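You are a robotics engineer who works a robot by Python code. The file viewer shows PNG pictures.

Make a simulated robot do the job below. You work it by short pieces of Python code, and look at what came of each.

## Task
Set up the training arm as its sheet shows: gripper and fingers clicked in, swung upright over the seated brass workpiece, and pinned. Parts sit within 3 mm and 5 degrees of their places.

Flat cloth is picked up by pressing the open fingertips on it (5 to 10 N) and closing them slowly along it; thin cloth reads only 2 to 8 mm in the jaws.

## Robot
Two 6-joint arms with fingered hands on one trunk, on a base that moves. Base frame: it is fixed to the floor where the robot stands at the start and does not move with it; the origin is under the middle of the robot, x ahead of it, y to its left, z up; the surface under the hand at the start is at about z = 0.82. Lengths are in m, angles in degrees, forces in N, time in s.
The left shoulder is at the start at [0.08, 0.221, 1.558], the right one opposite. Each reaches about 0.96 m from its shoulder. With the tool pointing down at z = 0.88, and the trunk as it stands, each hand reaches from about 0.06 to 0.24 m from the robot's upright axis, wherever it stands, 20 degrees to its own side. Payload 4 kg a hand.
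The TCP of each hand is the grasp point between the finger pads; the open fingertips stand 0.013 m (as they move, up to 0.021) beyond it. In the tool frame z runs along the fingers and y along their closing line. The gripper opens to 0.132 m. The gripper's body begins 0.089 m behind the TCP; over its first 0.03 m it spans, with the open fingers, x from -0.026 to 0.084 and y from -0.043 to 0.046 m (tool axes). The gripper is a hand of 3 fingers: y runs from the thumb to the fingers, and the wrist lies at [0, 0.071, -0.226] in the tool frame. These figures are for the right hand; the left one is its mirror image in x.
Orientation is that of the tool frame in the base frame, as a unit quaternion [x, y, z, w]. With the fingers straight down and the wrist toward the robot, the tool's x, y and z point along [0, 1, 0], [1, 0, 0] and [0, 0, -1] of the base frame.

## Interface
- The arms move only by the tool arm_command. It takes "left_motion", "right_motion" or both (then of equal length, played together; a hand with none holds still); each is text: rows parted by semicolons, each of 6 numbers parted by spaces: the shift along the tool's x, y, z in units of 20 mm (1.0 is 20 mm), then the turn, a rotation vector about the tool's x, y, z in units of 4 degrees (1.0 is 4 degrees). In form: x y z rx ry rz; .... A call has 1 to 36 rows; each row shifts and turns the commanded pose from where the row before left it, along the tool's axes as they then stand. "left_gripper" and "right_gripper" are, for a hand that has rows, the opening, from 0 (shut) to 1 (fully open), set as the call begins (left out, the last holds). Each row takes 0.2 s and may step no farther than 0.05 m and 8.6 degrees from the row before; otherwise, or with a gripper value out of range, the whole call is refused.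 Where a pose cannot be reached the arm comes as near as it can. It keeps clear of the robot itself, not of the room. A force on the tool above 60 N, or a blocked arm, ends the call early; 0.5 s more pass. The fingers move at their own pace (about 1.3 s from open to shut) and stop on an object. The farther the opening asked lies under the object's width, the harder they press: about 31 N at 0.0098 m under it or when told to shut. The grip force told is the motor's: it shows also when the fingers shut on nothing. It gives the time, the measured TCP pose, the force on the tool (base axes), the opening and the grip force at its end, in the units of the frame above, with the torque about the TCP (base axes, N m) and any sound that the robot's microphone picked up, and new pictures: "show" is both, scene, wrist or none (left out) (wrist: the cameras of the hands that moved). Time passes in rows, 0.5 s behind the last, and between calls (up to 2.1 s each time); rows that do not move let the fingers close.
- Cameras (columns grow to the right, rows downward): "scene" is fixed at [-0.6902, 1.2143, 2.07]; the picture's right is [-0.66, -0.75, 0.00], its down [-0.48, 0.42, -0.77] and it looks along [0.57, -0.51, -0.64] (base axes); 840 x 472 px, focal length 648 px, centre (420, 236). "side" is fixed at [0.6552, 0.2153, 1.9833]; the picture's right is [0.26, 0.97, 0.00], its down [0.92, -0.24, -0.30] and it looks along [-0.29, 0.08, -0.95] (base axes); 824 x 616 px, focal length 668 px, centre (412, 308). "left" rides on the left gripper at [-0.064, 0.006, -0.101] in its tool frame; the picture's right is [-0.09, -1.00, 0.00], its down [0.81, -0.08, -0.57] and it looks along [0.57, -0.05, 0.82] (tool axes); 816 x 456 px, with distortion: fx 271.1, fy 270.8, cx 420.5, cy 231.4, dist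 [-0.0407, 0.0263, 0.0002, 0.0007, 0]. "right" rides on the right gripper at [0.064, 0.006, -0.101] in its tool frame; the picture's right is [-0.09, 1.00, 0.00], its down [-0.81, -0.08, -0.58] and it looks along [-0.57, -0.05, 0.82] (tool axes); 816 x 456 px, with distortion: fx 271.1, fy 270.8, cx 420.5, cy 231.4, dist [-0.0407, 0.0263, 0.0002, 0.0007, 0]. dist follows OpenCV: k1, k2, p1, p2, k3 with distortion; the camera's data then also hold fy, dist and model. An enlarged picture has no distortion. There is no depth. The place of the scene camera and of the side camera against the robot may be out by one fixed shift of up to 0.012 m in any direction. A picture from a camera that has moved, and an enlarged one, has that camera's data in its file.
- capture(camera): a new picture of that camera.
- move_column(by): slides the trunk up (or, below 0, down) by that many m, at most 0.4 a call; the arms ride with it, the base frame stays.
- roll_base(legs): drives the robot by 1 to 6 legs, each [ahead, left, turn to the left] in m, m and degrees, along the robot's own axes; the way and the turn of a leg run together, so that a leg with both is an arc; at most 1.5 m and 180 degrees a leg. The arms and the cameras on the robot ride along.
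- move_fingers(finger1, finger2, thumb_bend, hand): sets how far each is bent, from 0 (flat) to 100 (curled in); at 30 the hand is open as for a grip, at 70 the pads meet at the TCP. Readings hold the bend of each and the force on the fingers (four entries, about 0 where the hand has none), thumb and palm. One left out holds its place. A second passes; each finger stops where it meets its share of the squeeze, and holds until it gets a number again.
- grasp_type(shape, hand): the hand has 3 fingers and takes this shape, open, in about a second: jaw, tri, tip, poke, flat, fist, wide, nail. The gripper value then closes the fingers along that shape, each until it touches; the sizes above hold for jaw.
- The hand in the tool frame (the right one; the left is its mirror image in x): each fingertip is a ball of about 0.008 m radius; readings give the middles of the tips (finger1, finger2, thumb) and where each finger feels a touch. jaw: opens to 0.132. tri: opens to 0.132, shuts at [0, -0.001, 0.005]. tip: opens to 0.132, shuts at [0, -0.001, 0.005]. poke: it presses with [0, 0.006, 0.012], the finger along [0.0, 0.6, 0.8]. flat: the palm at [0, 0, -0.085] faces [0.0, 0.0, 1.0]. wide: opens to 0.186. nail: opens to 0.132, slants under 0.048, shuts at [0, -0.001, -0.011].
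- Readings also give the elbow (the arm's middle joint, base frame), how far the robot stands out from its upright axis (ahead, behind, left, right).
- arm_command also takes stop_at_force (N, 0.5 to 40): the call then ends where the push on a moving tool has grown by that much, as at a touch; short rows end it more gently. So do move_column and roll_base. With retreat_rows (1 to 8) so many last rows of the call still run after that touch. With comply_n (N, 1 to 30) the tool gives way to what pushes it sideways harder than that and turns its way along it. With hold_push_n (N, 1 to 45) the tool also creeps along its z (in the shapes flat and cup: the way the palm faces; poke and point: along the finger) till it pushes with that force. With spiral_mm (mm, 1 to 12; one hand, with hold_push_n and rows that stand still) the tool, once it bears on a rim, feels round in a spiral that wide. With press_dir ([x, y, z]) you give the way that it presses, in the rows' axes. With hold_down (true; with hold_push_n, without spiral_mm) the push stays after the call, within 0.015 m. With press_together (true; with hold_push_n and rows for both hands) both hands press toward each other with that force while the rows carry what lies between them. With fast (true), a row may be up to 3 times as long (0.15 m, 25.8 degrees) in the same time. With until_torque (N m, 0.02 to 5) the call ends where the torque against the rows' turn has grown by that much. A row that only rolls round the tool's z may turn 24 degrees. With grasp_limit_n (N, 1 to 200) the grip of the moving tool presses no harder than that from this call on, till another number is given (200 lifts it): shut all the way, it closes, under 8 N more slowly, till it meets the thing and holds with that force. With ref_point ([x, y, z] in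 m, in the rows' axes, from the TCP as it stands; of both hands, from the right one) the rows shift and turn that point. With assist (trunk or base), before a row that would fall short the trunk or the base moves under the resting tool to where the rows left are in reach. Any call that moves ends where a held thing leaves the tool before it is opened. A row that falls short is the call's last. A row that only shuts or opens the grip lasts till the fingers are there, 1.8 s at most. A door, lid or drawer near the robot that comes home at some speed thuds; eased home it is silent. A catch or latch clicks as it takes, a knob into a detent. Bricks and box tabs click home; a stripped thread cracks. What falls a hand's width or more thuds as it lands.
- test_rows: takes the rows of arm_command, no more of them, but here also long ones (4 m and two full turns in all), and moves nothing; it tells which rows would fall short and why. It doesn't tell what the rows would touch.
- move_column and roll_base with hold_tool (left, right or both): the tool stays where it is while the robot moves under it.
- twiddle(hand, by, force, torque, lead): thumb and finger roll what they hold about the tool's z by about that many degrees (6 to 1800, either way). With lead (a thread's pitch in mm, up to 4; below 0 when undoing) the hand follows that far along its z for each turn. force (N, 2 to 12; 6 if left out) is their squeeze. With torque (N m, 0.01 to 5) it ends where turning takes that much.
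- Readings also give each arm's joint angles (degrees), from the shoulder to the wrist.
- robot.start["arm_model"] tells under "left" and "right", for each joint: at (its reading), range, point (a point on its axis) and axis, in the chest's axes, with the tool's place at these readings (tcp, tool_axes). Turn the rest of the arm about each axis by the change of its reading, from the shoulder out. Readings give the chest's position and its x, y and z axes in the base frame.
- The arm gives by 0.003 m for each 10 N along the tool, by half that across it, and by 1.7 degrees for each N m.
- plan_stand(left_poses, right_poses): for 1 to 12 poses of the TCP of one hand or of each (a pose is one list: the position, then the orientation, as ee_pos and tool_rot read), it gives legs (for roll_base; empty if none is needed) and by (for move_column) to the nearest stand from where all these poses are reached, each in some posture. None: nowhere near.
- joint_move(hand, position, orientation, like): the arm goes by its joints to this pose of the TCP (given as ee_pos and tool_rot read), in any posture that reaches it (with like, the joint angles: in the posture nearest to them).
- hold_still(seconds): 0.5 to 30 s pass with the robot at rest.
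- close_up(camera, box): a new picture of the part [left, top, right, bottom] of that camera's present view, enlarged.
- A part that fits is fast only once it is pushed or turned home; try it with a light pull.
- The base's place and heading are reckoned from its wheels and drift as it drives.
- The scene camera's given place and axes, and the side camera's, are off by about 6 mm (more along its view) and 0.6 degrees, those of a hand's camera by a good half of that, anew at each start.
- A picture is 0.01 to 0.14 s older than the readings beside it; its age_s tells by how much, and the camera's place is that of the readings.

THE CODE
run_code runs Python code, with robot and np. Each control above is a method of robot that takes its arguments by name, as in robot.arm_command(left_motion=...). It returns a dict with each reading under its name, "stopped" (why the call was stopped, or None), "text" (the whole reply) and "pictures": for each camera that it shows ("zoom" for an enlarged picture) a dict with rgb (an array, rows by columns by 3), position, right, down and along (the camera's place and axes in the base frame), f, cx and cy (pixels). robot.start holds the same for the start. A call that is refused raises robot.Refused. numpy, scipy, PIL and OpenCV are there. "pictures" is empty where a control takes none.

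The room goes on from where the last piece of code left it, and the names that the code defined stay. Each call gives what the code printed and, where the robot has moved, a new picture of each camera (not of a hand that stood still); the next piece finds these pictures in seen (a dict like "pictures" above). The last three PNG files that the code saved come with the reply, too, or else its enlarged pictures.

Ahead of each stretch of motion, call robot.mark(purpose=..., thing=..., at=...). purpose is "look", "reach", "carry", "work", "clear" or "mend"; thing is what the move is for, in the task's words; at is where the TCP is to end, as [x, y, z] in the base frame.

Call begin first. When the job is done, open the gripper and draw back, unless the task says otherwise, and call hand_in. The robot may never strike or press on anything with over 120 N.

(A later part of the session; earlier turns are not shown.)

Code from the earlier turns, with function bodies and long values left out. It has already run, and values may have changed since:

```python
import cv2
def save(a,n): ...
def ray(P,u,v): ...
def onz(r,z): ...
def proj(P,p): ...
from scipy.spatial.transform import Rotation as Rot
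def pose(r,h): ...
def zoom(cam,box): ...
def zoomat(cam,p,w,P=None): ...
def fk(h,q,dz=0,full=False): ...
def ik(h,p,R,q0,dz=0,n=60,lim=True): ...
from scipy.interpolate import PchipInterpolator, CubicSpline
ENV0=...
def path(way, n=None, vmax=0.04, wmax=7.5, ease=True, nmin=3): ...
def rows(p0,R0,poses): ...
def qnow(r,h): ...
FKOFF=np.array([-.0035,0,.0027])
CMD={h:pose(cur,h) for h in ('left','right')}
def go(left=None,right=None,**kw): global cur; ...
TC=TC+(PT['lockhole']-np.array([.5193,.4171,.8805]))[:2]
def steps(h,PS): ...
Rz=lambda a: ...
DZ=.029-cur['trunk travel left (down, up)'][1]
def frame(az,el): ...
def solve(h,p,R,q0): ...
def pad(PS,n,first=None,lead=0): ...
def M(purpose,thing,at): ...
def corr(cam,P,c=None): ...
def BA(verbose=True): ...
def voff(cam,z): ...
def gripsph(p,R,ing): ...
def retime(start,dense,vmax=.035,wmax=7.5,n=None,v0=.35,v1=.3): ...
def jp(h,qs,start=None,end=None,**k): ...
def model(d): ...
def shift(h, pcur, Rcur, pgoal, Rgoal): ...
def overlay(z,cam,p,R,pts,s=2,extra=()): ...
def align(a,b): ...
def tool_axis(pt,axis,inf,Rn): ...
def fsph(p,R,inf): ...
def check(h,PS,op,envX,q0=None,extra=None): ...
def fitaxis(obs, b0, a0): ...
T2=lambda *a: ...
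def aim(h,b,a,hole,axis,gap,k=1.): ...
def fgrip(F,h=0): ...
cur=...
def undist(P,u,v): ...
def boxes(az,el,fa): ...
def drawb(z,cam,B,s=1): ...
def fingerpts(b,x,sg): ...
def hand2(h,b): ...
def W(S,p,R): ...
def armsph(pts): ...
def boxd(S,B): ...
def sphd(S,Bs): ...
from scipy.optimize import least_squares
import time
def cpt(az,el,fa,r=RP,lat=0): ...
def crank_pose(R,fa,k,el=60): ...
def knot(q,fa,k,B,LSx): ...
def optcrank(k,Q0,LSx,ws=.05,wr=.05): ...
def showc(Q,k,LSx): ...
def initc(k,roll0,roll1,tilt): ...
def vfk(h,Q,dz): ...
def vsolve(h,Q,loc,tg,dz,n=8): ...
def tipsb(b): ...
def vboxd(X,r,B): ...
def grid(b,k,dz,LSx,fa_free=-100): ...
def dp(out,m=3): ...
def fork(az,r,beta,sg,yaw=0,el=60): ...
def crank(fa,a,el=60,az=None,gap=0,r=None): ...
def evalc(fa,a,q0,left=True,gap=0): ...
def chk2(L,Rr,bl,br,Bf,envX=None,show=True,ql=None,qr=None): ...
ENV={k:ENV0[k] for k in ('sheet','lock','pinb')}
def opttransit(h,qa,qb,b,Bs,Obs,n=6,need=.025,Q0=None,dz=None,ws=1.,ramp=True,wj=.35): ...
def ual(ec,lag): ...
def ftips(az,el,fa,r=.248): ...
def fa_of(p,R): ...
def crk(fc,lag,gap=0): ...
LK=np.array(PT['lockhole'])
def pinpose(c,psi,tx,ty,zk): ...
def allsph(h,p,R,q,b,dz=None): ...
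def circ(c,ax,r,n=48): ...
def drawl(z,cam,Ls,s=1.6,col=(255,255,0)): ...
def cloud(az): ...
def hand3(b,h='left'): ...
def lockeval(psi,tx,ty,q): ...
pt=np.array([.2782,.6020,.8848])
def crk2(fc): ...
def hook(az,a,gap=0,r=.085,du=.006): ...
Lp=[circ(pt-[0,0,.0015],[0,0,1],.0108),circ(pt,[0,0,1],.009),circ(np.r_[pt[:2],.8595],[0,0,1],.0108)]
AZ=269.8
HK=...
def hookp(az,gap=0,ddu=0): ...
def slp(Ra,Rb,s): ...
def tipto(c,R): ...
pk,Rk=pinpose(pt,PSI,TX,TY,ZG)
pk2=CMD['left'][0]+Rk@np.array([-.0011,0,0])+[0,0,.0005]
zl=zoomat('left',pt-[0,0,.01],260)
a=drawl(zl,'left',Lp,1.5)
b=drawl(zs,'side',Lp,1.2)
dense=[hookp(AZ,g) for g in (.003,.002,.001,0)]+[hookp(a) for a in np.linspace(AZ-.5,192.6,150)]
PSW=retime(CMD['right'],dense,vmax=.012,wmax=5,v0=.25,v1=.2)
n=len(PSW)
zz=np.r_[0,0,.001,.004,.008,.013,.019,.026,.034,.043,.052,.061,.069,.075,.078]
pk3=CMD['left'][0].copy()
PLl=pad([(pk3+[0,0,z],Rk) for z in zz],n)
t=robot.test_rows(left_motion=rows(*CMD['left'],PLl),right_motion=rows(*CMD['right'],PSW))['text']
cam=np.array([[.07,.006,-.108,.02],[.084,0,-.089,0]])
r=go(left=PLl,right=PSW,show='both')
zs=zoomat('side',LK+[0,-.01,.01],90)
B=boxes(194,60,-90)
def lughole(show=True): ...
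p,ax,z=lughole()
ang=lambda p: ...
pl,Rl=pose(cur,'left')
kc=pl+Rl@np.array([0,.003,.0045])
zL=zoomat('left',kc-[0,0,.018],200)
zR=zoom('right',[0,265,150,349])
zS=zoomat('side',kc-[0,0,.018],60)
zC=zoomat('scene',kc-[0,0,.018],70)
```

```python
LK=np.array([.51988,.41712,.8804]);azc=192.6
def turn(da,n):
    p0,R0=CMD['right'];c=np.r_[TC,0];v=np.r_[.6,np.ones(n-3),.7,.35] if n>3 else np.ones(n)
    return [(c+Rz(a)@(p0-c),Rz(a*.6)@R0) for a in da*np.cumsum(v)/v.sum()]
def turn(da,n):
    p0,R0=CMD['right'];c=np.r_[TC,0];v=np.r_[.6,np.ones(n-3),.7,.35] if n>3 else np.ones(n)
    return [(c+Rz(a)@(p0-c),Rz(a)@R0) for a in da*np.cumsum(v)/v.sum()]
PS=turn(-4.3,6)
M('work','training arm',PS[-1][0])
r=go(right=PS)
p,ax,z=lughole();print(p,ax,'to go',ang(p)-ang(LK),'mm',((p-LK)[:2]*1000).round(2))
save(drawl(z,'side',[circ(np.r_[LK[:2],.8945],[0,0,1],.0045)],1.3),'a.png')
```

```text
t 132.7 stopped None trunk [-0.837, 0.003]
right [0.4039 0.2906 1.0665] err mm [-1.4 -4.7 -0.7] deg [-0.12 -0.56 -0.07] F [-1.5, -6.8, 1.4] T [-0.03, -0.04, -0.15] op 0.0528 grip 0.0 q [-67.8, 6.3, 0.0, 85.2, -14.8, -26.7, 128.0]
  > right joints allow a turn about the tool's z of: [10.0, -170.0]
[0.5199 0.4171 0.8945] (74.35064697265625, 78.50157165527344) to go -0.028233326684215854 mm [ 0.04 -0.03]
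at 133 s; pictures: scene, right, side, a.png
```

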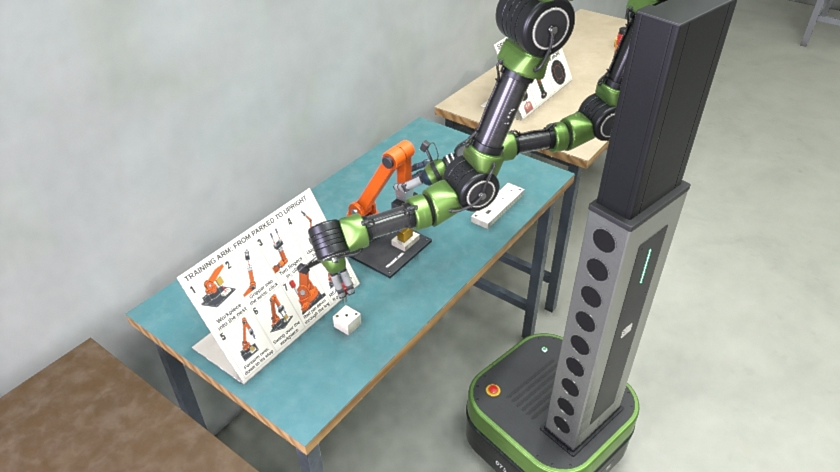

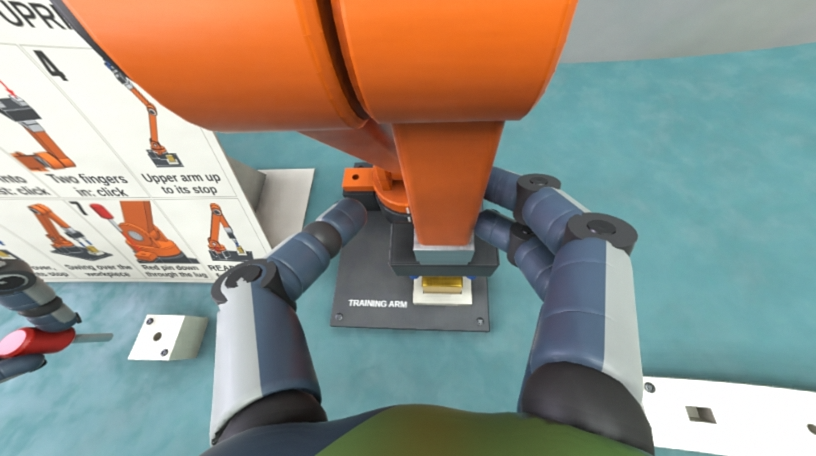

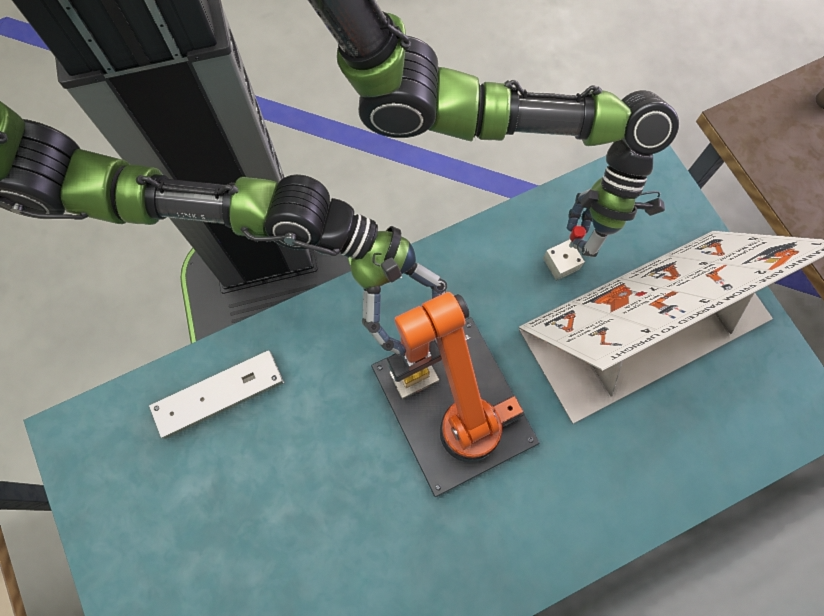

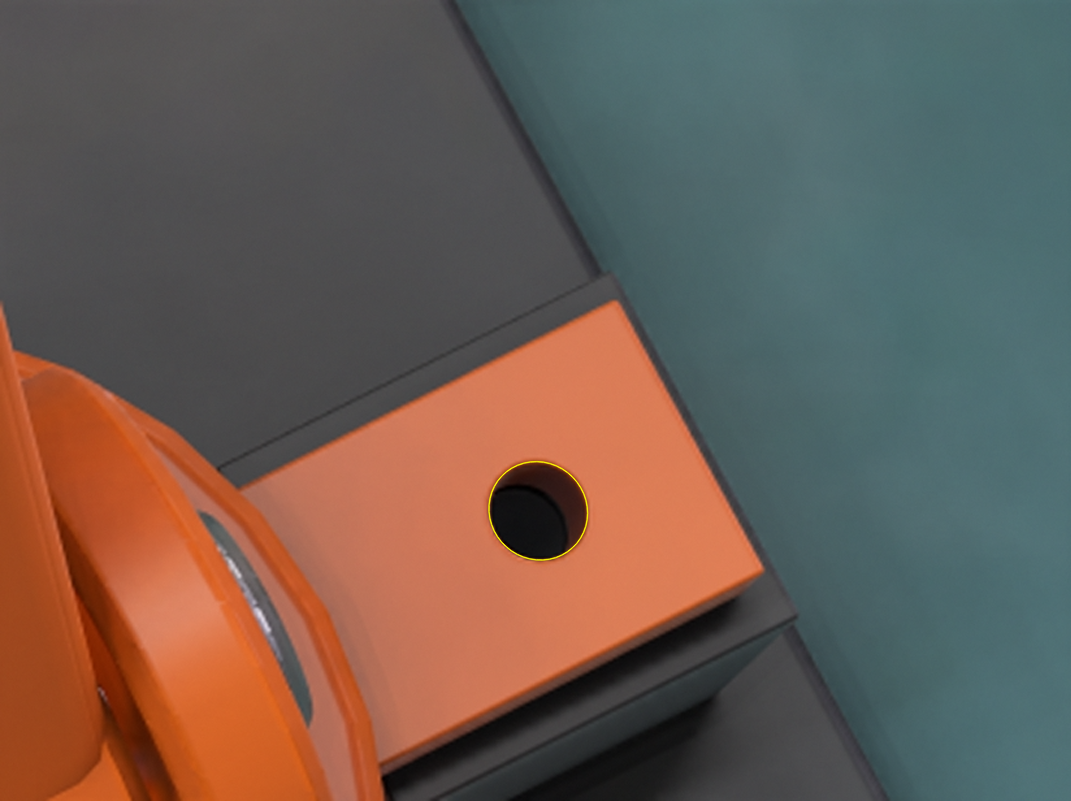

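```python
pl,Rl=pose(cur,'left');kc=pl+Rl@np.array([0,.003,.0045]);print(pl,kc)
zL=zoomat('left',kc-[0,0,.018],200);zR=zoom('right',[0,305,130,378]);zS=zoomat('side',kc-[0,0,.015],60);zC=zoomat('scene',kc-[0,0,.018],70)
up=lambda z:cv2.resize(z['rgb'],None,fx=2,fy=2,interpolation=cv2.INTER_CUBIC)
save(up(zR),'a.png');save(up(zS),'b.png');save(up(zC),'c.png')
```

```text
[0.2793 0.6018 0.9552] [0.2763 0.602  0.9507]
at 133 s; pictures: a.png, b.png, c.png
```

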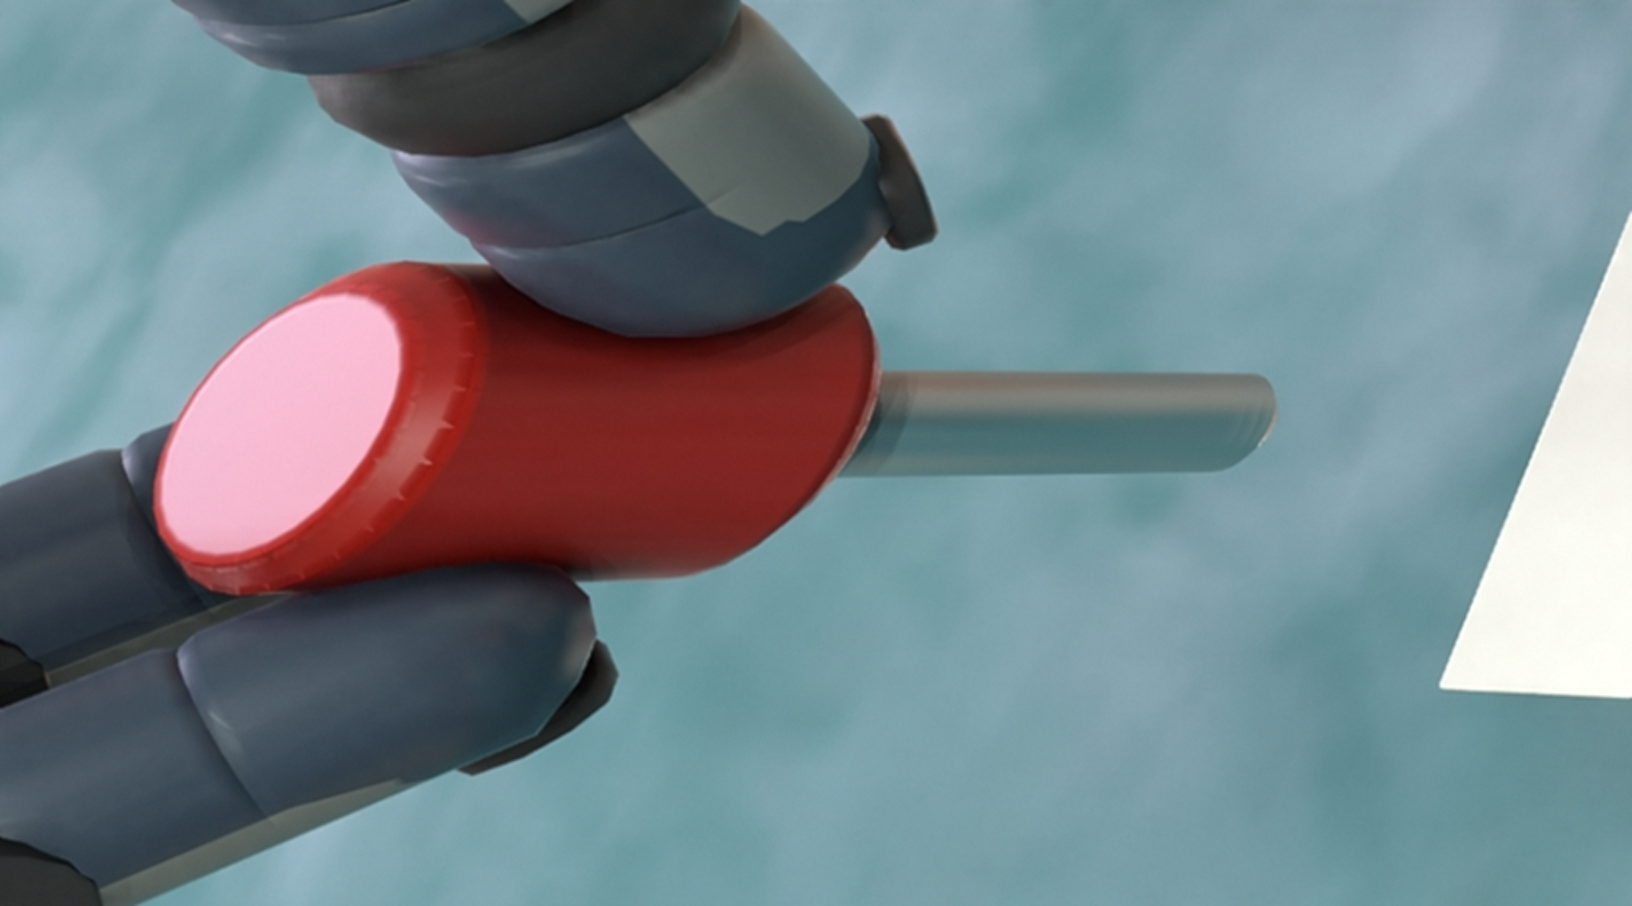

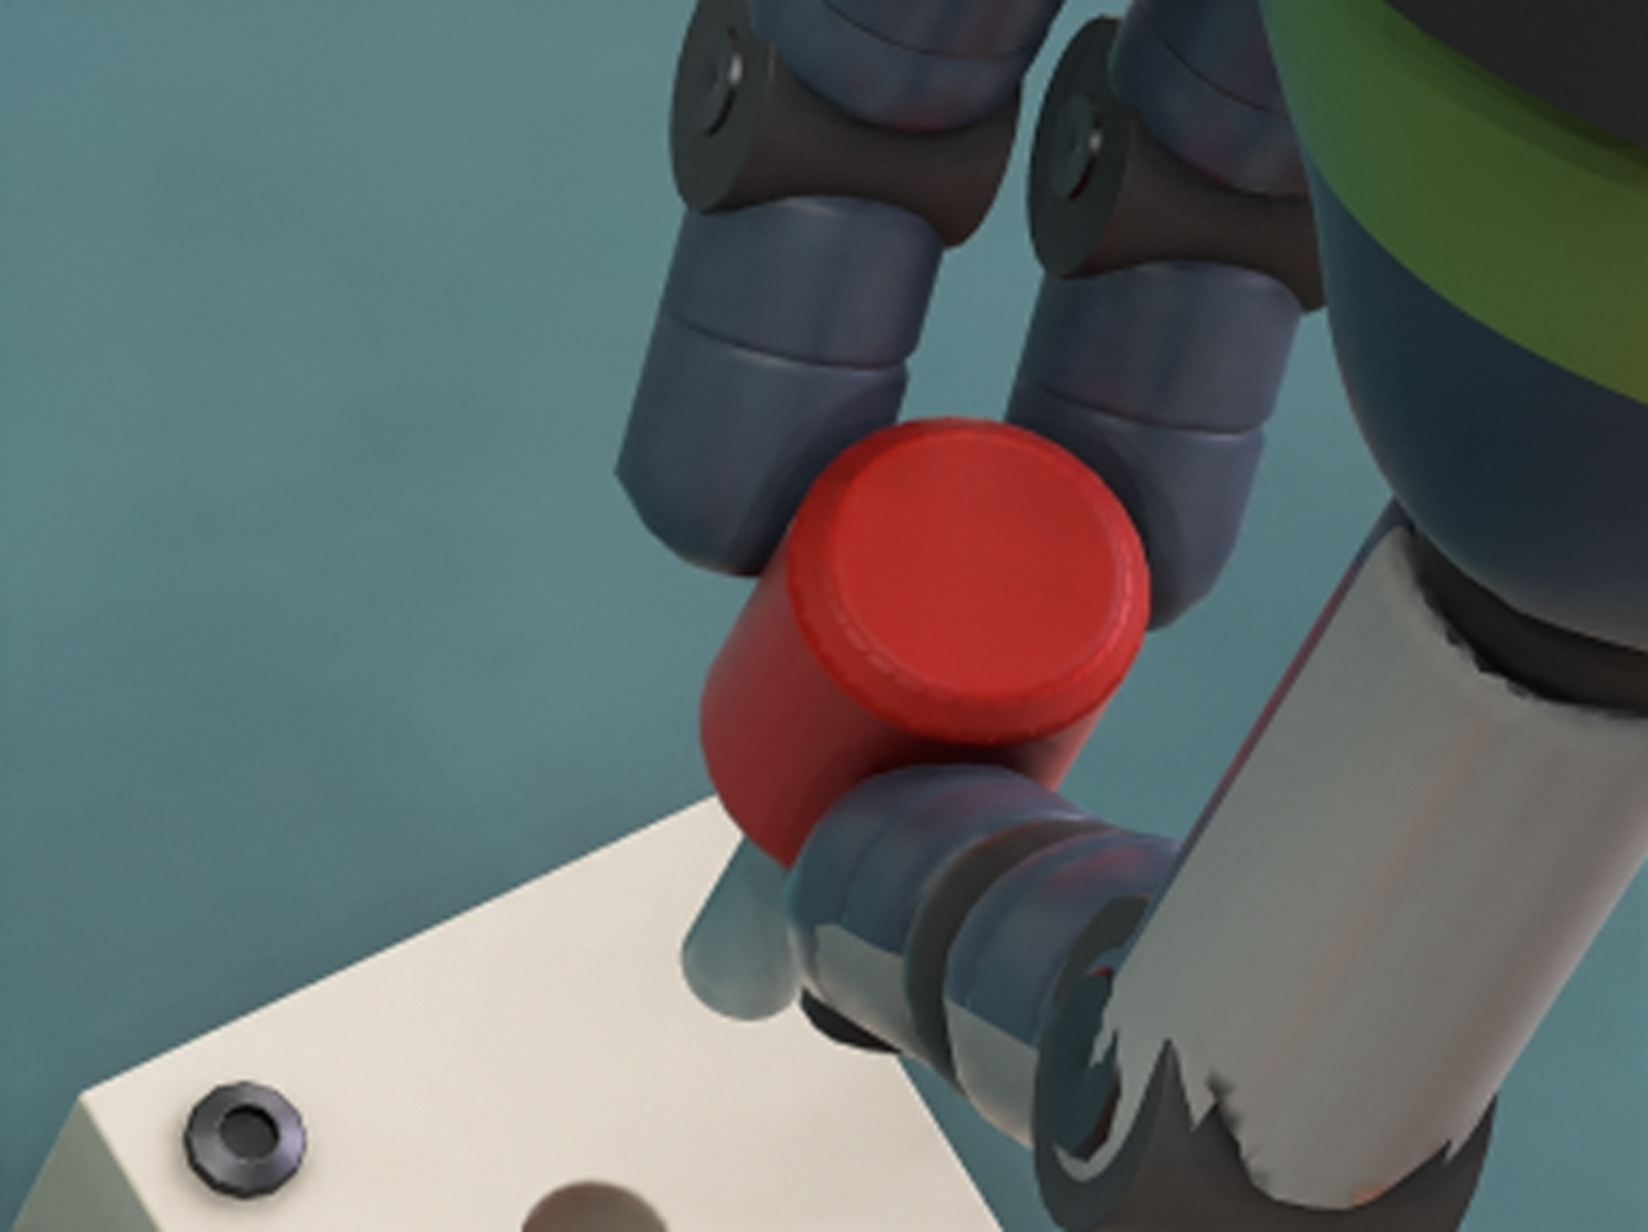

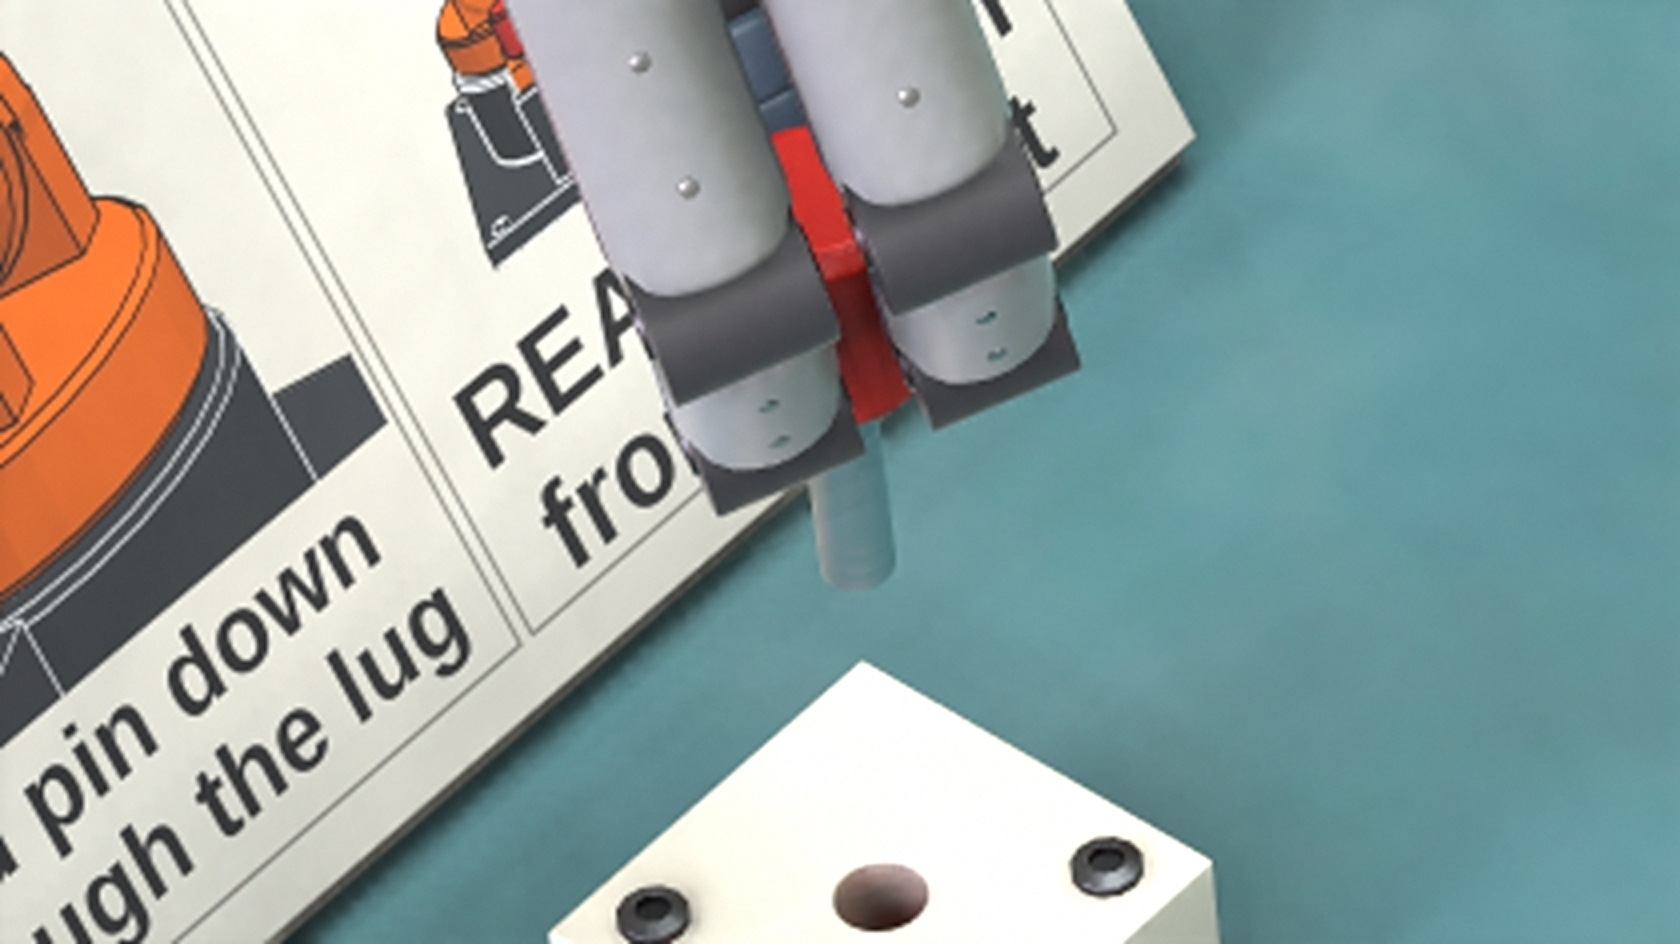

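```python
QLc,QRc,QS,QC=corr('left',zL),corr('right',zR),corr('side',zS),corr('scene',zC)
top=dict(L=(QLc,(788,746)),R=(QRc,(281,424)),S=(QS,(975,560)));tip=dict(L=(QLc,(835,218)),R=(QRc,(1232,422)),S=(QS,(748,958)),C=(QC,(857,560)))
for ks in ('LS','LR','RS','LRS'):
    a,ea=T2(*[top[k] for k in ks]);b,eb=T2(*[tip[k] for k in ks]);d=a-b;print(ks,a.round(4),b.round(4),np.round(np.array(ea+eb)*1000,1),'len',np.linalg.norm(d).round(4),'lean',np.degrees(d[:2]/d[2]).round(1))
print(T2(tip['S'],tip['C']),T2(tip['L'],tip['C']))
```

```text
LS [0.2755 0.6033 0.9629] [0.2774 0.6017 0.9072] [0.3 0.3 0.1 0.1] len 0.0557 lean [-1.9  1.7]
LR [0.2754 0.6036 0.9633] [0.277  0.6014 0.9068] [0.6 0.6 0.5 0.5] len 0.0566 lean [-1.6  2.3]
RS [0.2752 0.6031 0.9637] [0.2766 0.6021 0.9061] [0.3 0.3 0.3 0.3] len 0.0576 lean [-1.4  1. ]
LRS [0.2754 0.6034 0.9632] [0.277  0.6015 0.9068] [0.6 0.6 0.2 0.4 0.5 0.2] len 0.0565 lean [-1.7  1.9]
(array([0.2778, 0.6011, 0.9087]), [2.0132542402932332e-05, 2.013254240262812e-05]) (array([0.2777, 0.6017, 0.9084]), [0.0006190046439405336, 0.0006190046439406299])
at 133 s; pictures: none, as the robot has not moved
```

```python
tipW=np.array([.2774,.6016,.9075]);axW=np.array([np.tan(np.radians(-1.75)),np.tan(np.radians(1.85)),1]);axW/=np.linalg.norm(axW)
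plm=np.array([.27935,.60195,.95515]);tipT=Rl.T@(tipW-plm);axT=Rl.T@axW;print(tipT,axT)
def lockpose(dpsi,ztip,xy=None):
    R=Rz(dpsi)@align(axW,np.array([0,0,1.]))@Rl;return np.r_[LK[:2] if xy is None else xy,ztip]-R@tipT,R
AZG=190.6;CLG=cloud(AZG);Bg={k:v for k,v in boxes(AZG,60,-90).items() if k not in('boss','sh')}
for dpsi in (-9,-6,-3,0,3):
    q=[34,13,77,38,-74,120];cs=[]
    for zt,b in ((.8645,60),(.885,65),(.903,65)):
        p,R=lockpose(dpsi,zt);q=solve('left',p,R,q);H=hand3(b);A=np.vstack([W(H,p,R),armsph(fk('left',q,DZ,True)[2]-FKOFF)]);d=np.minimum(boxd(A,Bg).min(0),sphd(A,CLG));loc=H[:,2];n0=len(loc)
        cs.append([d[:n0][loc>-.07].min(),d[:n0][loc<=-.07].min(),d[n0:].min(),sphd(A,ENV0['sheet']).min()+.003])
    print(dpsi,q.round(),(np.array(cs)*1000).round().tolist())
```

```text
[-0.0072  0.0027  0.0471] [ 0.1505  0.0195 -0.9884]
-9 [ 33.  15.  72.  38. -76. 117.] [[2.0, 30.0, 16.0, 22.0], [8.0, 51.0, 19.0, 34.0], [14.0, 57.0, 22.0, 37.0]]
-6 [ 33.  14.  73.  38. -74. 119.] [[3.0, 31.0, 15.0, 25.0], [10.0, 52.0, 18.0, 35.0], [15.0, 58.0, 22.0, 33.0]]
-3 [ 33.  14.  74.  37. -72. 122.] [[5.0, 33.0, 14.0, 28.0], [12.0, 52.0, 17.0, 35.0], [16.0, 58.0, 21.0, 30.0]]
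0 [ 33.  13.  75.  37. -71. 125.] [[6.0, 35.0, 13.0, 31.0], [13.0, 52.0, 16.0, 33.0], [18.0, 58.0, 21.0, 26.0]]
3 [ 32.  12.  76.  36. -69. 128.] [[7.0, 36.0, 12.0, 34.0], [15.0, 52.0, 16.0, 29.0], [19.0, 57.0, 20.0, 22.0]]
at 133 s; pictures: none, as the robot has not moved
```

```python
DPS=2;pe,Re=lockpose(DPS,.9035);qe=solve('left',pe,Re,[33,13,75,37,-70,126]);ql=qnow(cur,'left')
CMD['left']=((CMD['left'][0]+plm)/2,CMD['left'][1])
_h2=hand2
def hand2(h,b):
    return np.vstack([hand3(b,h),[[*tipT,.005]]]),np.array([[0,.003,.0045,.012]])
Bg2=dict(Bg);u_,Z_,w_=frame(AZG,0);Bg2['lug']=(np.r_[LK[:2],.86],np.array([u_,Z_,w_]).T,[.02,.0345,.022])
ObsP=np.vstack([ENV0['sheet'],CLG[::2],ENV0['pinb'],ENV['brass']])
Q0=np.linspace(ql,qe,7)[1:-1]+np.outer([.6,1,1,.8,.4],[-6,-14,22,0,0,0])
try: QP=opttransit('left',solve('left',*CMD['left'],ql),qe,65,[Bg2],ObsP,need=.026,ws=1.2,n=5,Q0=Q0)
finally: hand2=_h2
```

```text
cost 1881 rot 27.0 len 0.372 clear [19, 37, 64, 57, 50, 37, 32, 47, 37, 23, 18, 15, 4]
   [ 73  13  75  41 -97  94] [0.28  0.603 0.956] [-0.04 -0.17 -0.98]
   [ 62   5  88  41 -92  99] [0.336 0.542 0.968] [-0.03 -0.08 -1.  ]
   [ 53  -1  97  40 -88 105] [0.37  0.484 0.979] [-0.01 -0.03 -1.  ]
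   [ 47  -1  97  38 -83 110] [0.407 0.462 0.981] [-0.   -0.03 -1.  ]
   [ 41  -2  95  38 -80 116] [0.422 0.415 0.963] [-0.04 -0.09 -1.  ]
   [ 33   5  90  37 -76 121] [0.491 0.403 0.979] [-0.01 -0.08 -1.  ]
   [ 33  12  76  36 -70 127] [0.523 0.416 0.951] [-0.06 -0.14 -0.99]
at 133 s; pictures: none, as the robot has not moved
```

```python
def clr(PS,q,b=65):
    o=[];H=np.vstack([hand3(b),[[*tipT,.005],[0,.003,.0045,.013]]])
    for p,R in PS:
        q=solve('left',p,R,q);A=np.vstack([W(H,p,R),armsph(fk('left',q,DZ,True)[2]-FKOFF)]);d=np.minimum(boxd(A,Bg2).min(0),sphd(A,CLG));n0=len(H)
        o.append([np.delete(d[:n0],n0-2).min(),d[n0-2],d[n0:].min(),sphd(A,ENV0['sheet']).min()+.003])
    return (np.array(o)*1000).round().astype(int).T
R0=CMD['left'][1]
way=[CMD['left'],(np.array([.318,.505,.966]),slp(R0,Re,.4)),(np.array([.385,.438,.968]),slp(R0,Re,.7)),(np.array([.46,.412,.961]),slp(R0,Re,.9)),(pe,Re)]
PP=path(way,vmax=.018,n=26);c=clr(PP,ql);print('hand',c[0].tolist(),'\ntip',c[1].tolist(),'\narm',c[2].tolist(),'\nsheet',c[3].tolist(),steps('left',PP))
p0,R0r=CMD['right'];pr,Rr_=pose(cur,'right');u_,Z_,w_=frame(AZG,0)
pq1=pr+w_*.007;pq2=pq1+w_*.003+u_*.04+[0,0,.012]
Rp=Rz(30)@R0r;ppk=np.array([.37,.06,1.12])
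PRr=[(p0+(pq1-p0)*s,R0r) for s in (.35,.8,1)]+path([(pq1,R0r),(pq2,R0r),(np.array([.345,.19,1.10]),slp(R0r,Rp,.45)),(ppk,Rp)],vmax=.025,wmax=6)
PPl=[CMD['left']]*3+PP;PRr=pad(PRr,len(PPl))
chk2(PPl,PRr,65,54,boxes(AZG,60,-90),{'brass':ENV['brass']})
print(robot.test_rows(left_motion=rows(*CMD['left'],PPl),right_motion=rows(*CMD['right'],PRr))['text'])
```

```text
hand [244, 236, 226, 216, 203, 188, 174, 160, 147, 133, 121, 109, 97, 86, 76, 66, 57, 49, 42, 37, 29, 22, 19, 17, 17, 18] 
tip [267, 259, 249, 238, 227, 216, 205, 194, 183, 171, 160, 148, 136, 124, 112, 100, 87, 75, 63, 50, 37, 24, 12, 7, 5, 4] 
arm [210, 207, 202, 197, 192, 186, 178, 171, 163, 154, 144, 134, 123, 111, 100, 88, 77, 67, 57, 48, 40, 34, 28, 24, 22, 21] 
sheet [99, 99, 100, 99, 98, 96, 93, 90, 86, 81, 77, 72, 70, 67, 66, 59, 49, 38, 27, 17, 6, 0, 3, 12, 19, 23] (np.float64(0.0143294127661028), np.float64(0.18733609685451277))
0 L [ 73  13  75  41 -97  94] R [-68   6  86 -13 -28 127] ik 0 L-arm 198 R-arm -1 L-R 105 env 154
1 L [ 73  13  75  41 -97  94] R [-67   6  87 -13 -28 127] ik 0 L-arm 198 R-arm 4 L-R 109 env 154
2 L [ 73  13  75  41 -97  94] R [-67   5  87 -13 -28 126] ik 0 L-arm 198 R-arm 6 L-R 111 env 155
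3 L [ 72  13  76  41 -97  94] R [-68   5  88 -14 -28 128] ik 0 L-arm 196 R-arm 6 L-R 103 env 157
4 L [ 72  11  78  41 -97  96] R [-71   3  91 -18 -30 132] ik 0 L-arm 193 R-arm 9 L-R 84 env 164
5 L [ 70   9  81  41 -97  97] R [-72   0  95 -18 -32 132] ik 0 L-arm 188 R-arm 29 L-R 71 env 178
6 L [ 69   7  84  41 -97  99] R [-71  -4 101 -10 -32 123] ik 0 L-arm 183 R-arm 49 L-R 74 env 192
7 L [ 68   5  86  41 -96 100] R [-68  -8 106   1 -32 112] ik 0 L-arm 177 R-arm 61 L-R 81 env 204
8 L [ 66   4  88  41 -96 102] R [-65 -13 111  13 -34  98] ik 0 L-arm 172 R-arm 72 L-R 93 env 214
9 L [ 65   2  90  41 -95 103] R [-60 -16 115  26 -37  84] ik 0 L-arm 164 R-arm 83 L-R 110 env 225
10 L [ 63   1  92  41 -94 105] R [-54 -19 118  37 -42  72] ik 0 L-arm 149 R-arm 97 L-R 128 env 220
11 L [ 61   0  93  41 -92 107] R [-48 -22 120  45 -48  62] ik 0 L-arm 135 R-arm 114 L-R 148 env 207
12 L [ 59  -1  95  41 -91 108] R [-41 -23 122  52 -55  54] ik 0 L-arm 121 R-arm 131 L-R 168 env 195
13 L [ 57  -2  95  41 -90 110] R [-33 -24 123  57 -63  47] ik 0 L-arm 107 R-arm 150 L-R 185 env 183
14 L [ 55  -2  96  40 -88 112] R [-27 -24 123  59 -70  43] ik 0 L-arm 94 R-arm 164 L-R 199 env 172
15 L [ 52  -3  96  40 -87 114] R [-25 -24 123  61 -73  42] ik 0 L-arm 82 R-arm 171 L-R 205 env 161
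16 L [ 50  -3  96  40 -85 116] R [-25 -24 123  61 -73  42] ik 0 L-arm 72 R-arm 171 L-R 205 env 152
17 L [ 48  -2  96  39 -84 117] R [-25 -24 123  61 -73  42] ik 0 L-arm 63 R-arm 171 L-R 204 env 144
18 L [ 45  -2  95  39 -82 119] R [-25 -24 123  61 -73  42] ik 0 L-arm 56 R-arm 171 L-R 203 env 137
19 L [ 43  -1  95  38 -81 121] R [-25 -24 123  61 -73  42] ik 0 L-arm 50 R-arm 171 L-R 201 env 131
20 L [ 41   0  93  38 -79 122] R [-25 -24 123  61 -73  42] ik 0 L-arm 46 R-arm 171 L-R 200 env 126
21 L [ 39   1  92  37 -78 124] R [-25 -24 123  61 -73  42] ik 0 L-arm 40 R-arm 171 L-R 198 env 121
22 L [ 38   3  90  37 -76 125] R [-25 -24 123  61 -73  42] ik 0 L-arm 33 R-arm 171 L-R 196 env 119
23 L [ 37   4  88  37 -75 126] R [-25 -24 123  61 -73  42] ik 0 L-arm 25 R-arm 171 L-R 194 env 119
24 L [ 35   6  85  36 -74 126] R [-25 -24 123  61 -73  42] ik 0 L-arm 18 R-arm 171 L-R 192 env 121
25 L [ 34   8  82  36 -72 127] R [-25 -24 123  61 -73  42] ik 0 L-arm 13 R-arm 171 L-R 191 env 124
26 L [ 33  10  79  36 -71 127] R [-25 -24 123  61 -73  42] ik 0 L-arm 11 R-arm 171 L-R 190 env 129
27 L [ 33  12  77  36 -70 127] R [-25 -24 123  61 -73  42] ik 0 L-arm 13 R-arm 171 L-R 190 env 134
28 L [ 33  12  76  36 -70 127] R [-25 -24 123  61 -73  42] ik 0 L-arm 14 R-arm 171 L-R 191 env 136
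every row is in reach
left fingertips at the last pose, as now bent (base frame): [[0.513, 0.431, 0.946], [0.505, 0.409, 0.949], [0.538, 0.412, 0.948]]
right fingertips at the last pose, as now bent (base frame): [[0.402, 0.042, 1.127], [0.392, 0.033, 1.107], [0.346, 0.085, 1.117]]
at 133 s; pictures: scene, side
```

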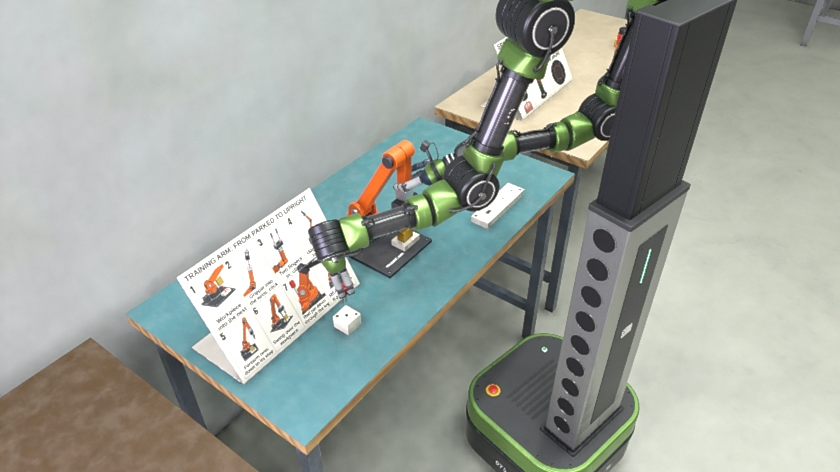

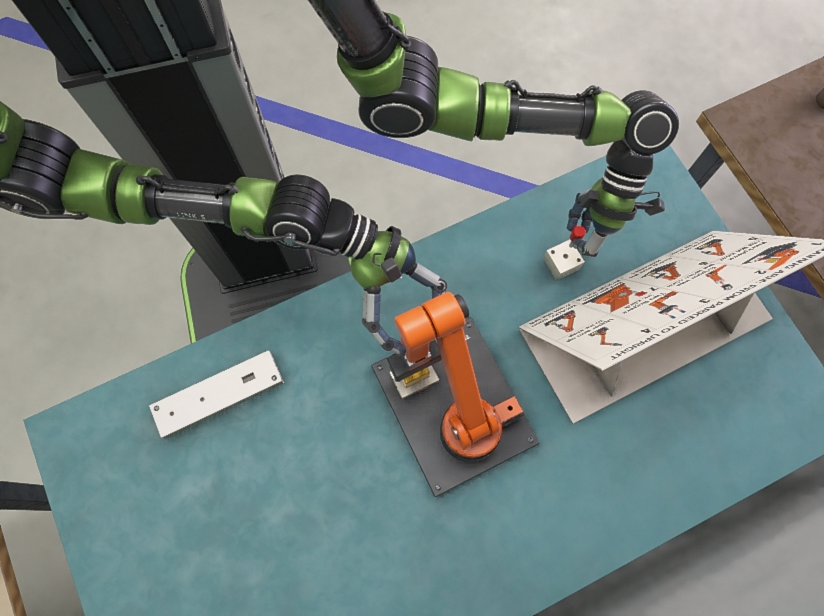

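```python
_h3=hand3
def hand3(b,h='left'):
    s=1 if h=='right' else -1;return np.vstack([_h3(b,h),[[s*.069,.006,-.108,.021]]])
from scipy.interpolate import CubicSpline
def mkway(x,n=22):
    X=np.vstack([np.r_[CMD['left'][0],np.degrees(Rot.from_matrix(R0@Re.T).as_rotvec())/300],x.reshape(-1,6),np.r_[pe,0,0,0]]);f=CubicSpline([0,.45,.72,1],X,bc_type='natural')
    return [(v[:3],Rot.from_rotvec(np.radians(v[3:]*300)).as_matrix()@Re) for v in f(np.r_[np.linspace(.1,.5,5),np.linspace(.55,1,n-5)] if n<50 else np.linspace(0,1,n)[1:])]
def clrf(PS,q,b=65):
    o=[];H=np.vstack([hand3(b),[[*tipT,.005],[0,.003,.0045,.013]]]);n0=len(H);SHs=ENV0['sheet'][ENV0['sheet'][:,1]<.6]
    for p,R in PS:
        q,e=ik('left',p+FKOFF,R,q,DZ,n=12);A=np.vstack([W(H,p,R),armsph(fk('left',q,DZ,True)[2]-FKOFF)]);d=np.minimum(boxd(A,Bg2).min(0),sphd(A,CLG))
        o.append([np.delete(d[:n0],n0-2).min(),d[n0-2],d[n0:].min(),sphd(A,SHs).min()+.003])
    return np.array(o)
def resw(x):
    PS=mkway(x);c=clrf(PS,ql);p=np.array([a[0] for a in PS]);need=np.minimum([.022,.012,.024,.022],c[-1]+np.linspace(.06,0,len(c))[:,None])
    X=x.reshape(-1,6);return np.r_[np.maximum(0,need-c).ravel()*1000,(x-x0)*[40,40,25,25,25,15,40,40,25,25,25,15]]
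x0=np.array([.37,.455,.985,0,0,-12/300, .47,.412,.985,3/300,0,-16/300]);t0=time.time()
sol=least_squares(resw,x0,max_nfev=18,x_scale=.01,diff_step=None);xw=sol.x;print(time.time()-t0,sol.cost,(xw.reshape(-1,6)*[1,1,1,300,300,300]).round(3))
PP=retime(CMD['left'],mkway(xw,200),vmax=.017,wmax=4,v0=.3,v1=.2);c=(clrf(PP,ql)*1000).round().astype(int).T
print(len(PP),'hand',c[0].tolist(),'\ntip',c[1].tolist(),'\narm',c[2].tolist(),'\nsheet',c[3].tolist(),steps('left',PP));print(np.array([p for p,_ in PP]).round(3)[::2])
```

```text
19.604397773742676 1.6347985967283112 [[  0.366   0.439   0.974   2.245  -0.258 -16.245]
 [  0.487   0.428   1.016   5.105   4.519 -32.833]]
34 hand [243, 235, 223, 212, 198, 182, 165, 149, 133, 117, 103, 89, 77, 67, 59, 52, 45, 40, 35, 31, 30, 33, 37, 39, 41, 40, 35, 30, 26, 24, 22, 20, 19, 18] 
tip [267, 258, 247, 236, 225, 214, 203, 192, 181, 167, 154, 143, 133, 125, 119, 109, 101, 93, 87, 81, 76, 69, 62, 56, 50, 46, 42, 38, 31, 24, 17, 10, 5, 4] 
arm [211, 207, 202, 197, 191, 184, 177, 168, 158, 147, 135, 124, 112, 102, 93, 84, 77, 71, 65, 60, 55, 51, 48, 44, 41, 39, 36, 33, 30, 27, 25, 22, 21, 21] 
sheet [100, 99, 99, 98, 98, 96, 95, 92, 89, 85, 82, 80, 76, 67, 58, 48, 40, 32, 25, 22, 23, 30, 38, 36, 36, 37, 33, 29, 26, 23, 23, 20, 19, 19] (np.float64(0.01657584333791939), np.float64(3.5363419755292242))
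[[0.281 0.598 0.955]
 [0.286 0.57  0.954]
 [0.293 0.538 0.953]
 [0.303 0.507 0.953]
 [0.318 0.479 0.956]
 [0.337 0.457 0.962]
 [0.359 0.443 0.971]
 [0.382 0.435 0.981]
 [0.406 0.431 0.991]
 [0.431 0.429 1.002]
 [0.458 0.428 1.011]
 [0.49  0.428 1.015]
 [0.509 0.426 1.005]
 [0.516 0.423 0.992]
 [0.52  0.421 0.978]
 [0.522 0.418 0.964]
 [0.523 0.416 0.952]]
at 133 s; pictures: none, as the robot has not moved
```

```python
PP=retime(CMD['left'],mkway(xw,200),vmax=.02,wmax=4.5,v0=.3,v1=.2);n=len(PP)
ppk=np.array([.40,.04,1.11])
PRr=[(p0+(pq1-p0)*s,R0r) for s in (.35,.8,1)]+path([(pq1,R0r),(pq2,R0r),(np.array([.352,.19,1.098]),slp(R0r,Rp,.45)),(ppk,Rp)],vmax=.02,wmax=5)
PRr=pad(PRr,n);print(n,len(PRr),steps('left',PP),steps('right',PRr))
o=chk2(PP,PRr,65,54,boxes(AZG,60,-90),show=False)
print([round(sphd(allsph('left',*a,q[0],65),allsph('right',*b,q[1],54)).min()*1000) for a,b,q in zip(PP,PRr,o)][:14],[round(boxd(allsph('right',*b,q[1],54),boxes(AZG,60,-90)).min()*1000) for b,q in zip(PRr,o)][:10],o[-1][1].round())
t=robot.test_rows(left_motion=rows(*CMD['left'],PP),right_motion=rows(*CMD['right'],PRr))['text'];assert 'short' not in t,t
M('carry','red pin',pe)
r=go(left=PP,right=PRr,show='both')
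print(r['left_fingertips'],r['left_finger forces'])
pl,Rl2=pose(cur,'left');tw=pl+Rl2@tipT;aw=Rl2@axT;print('tip',tw,'off',((tw-LK)[:2]*1000).round(1))
def pinl(tw,aw): return [circ(tw,aw,.004),circ(tw+aw*.056,aw,.0088),circ(tw+aw*.030,aw,.011)]
HOLE=np.r_[LK[:2],.8945]
zL=zoomat('left',tw+[0,0,.012],200);save(drawl(zL,'left',pinl(tw,aw)+[circ(HOLE,[0,0,1],.0045)],2),'a.png')
zS=zoomat('side',tw+[0,0,.025],60);save(drawl(zS,'side',pinl(tw,aw)+[circ(HOLE,[0,0,1],.0045)],1.5),'b.png')
zC=zoomat('scene',tw+[0,0,.01],70);save(drawl(zC,'scene',pinl(tw,aw)+[circ(HOLE,[0,0,1],.0045)],2),'c.png')
```

```text
29 29 (np.float64(0.01997310134317016), np.float64(4.110738303599042)) (np.float64(0.019128707499847415), np.float64(3.3224911703318267))
[100, 95, 84, 70, 52, 37, 45, 63, 75, 85, 96, 111, 128, 146] [-1, 4, 6, 6, 6, 20, 36, 48, 56, 65] [-18. -20. 119.  63. -79.  38.]
t 138.9 stopped None trunk [-0.837, 0.003]
left [0.5242 0.4167 0.9513] err mm [0.9 0.6 0.2] deg [-0.04 -0.07  0.22] F [0.3, 0.4, -0.4] T [0.0, 0.05, 0.0] op 0.0145 grip 12.1 q [32.4, 12.6, 0.0, 75.4, 36.1, -69.1, 126.8]
right [0.4    0.0384 1.1092] err mm [-0.  -1.6 -0.8] deg [ 0.04 -0.21  0.04] F [-0.2, 0.7, -0.1] T [-0.02, 0.0, 0.02] op 0.0523 grip 0.0 q [-16.8, -20.5, 0.0, 118.8, 63.1, -79.3, 36.4]
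  > left joints allow a turn about the tool's z of: [310.0, -30.0]
  > right joints allow a turn about the tool's z of: [90.0, -240.0]
[[-0.0119, 0.0148, 0.0054], [0.0111, 0.0161, 0.0053], [-0.0003, -0.0135, 0.0034]] [5.7, 6.6, 0.0, 0.0, 10.8, 0.0]
tip [0.5208 0.4177 0.9037] off [0.9 0.6]
at 139 s; pictures: scene, right, left, side, a.png, b.png, c.png
```

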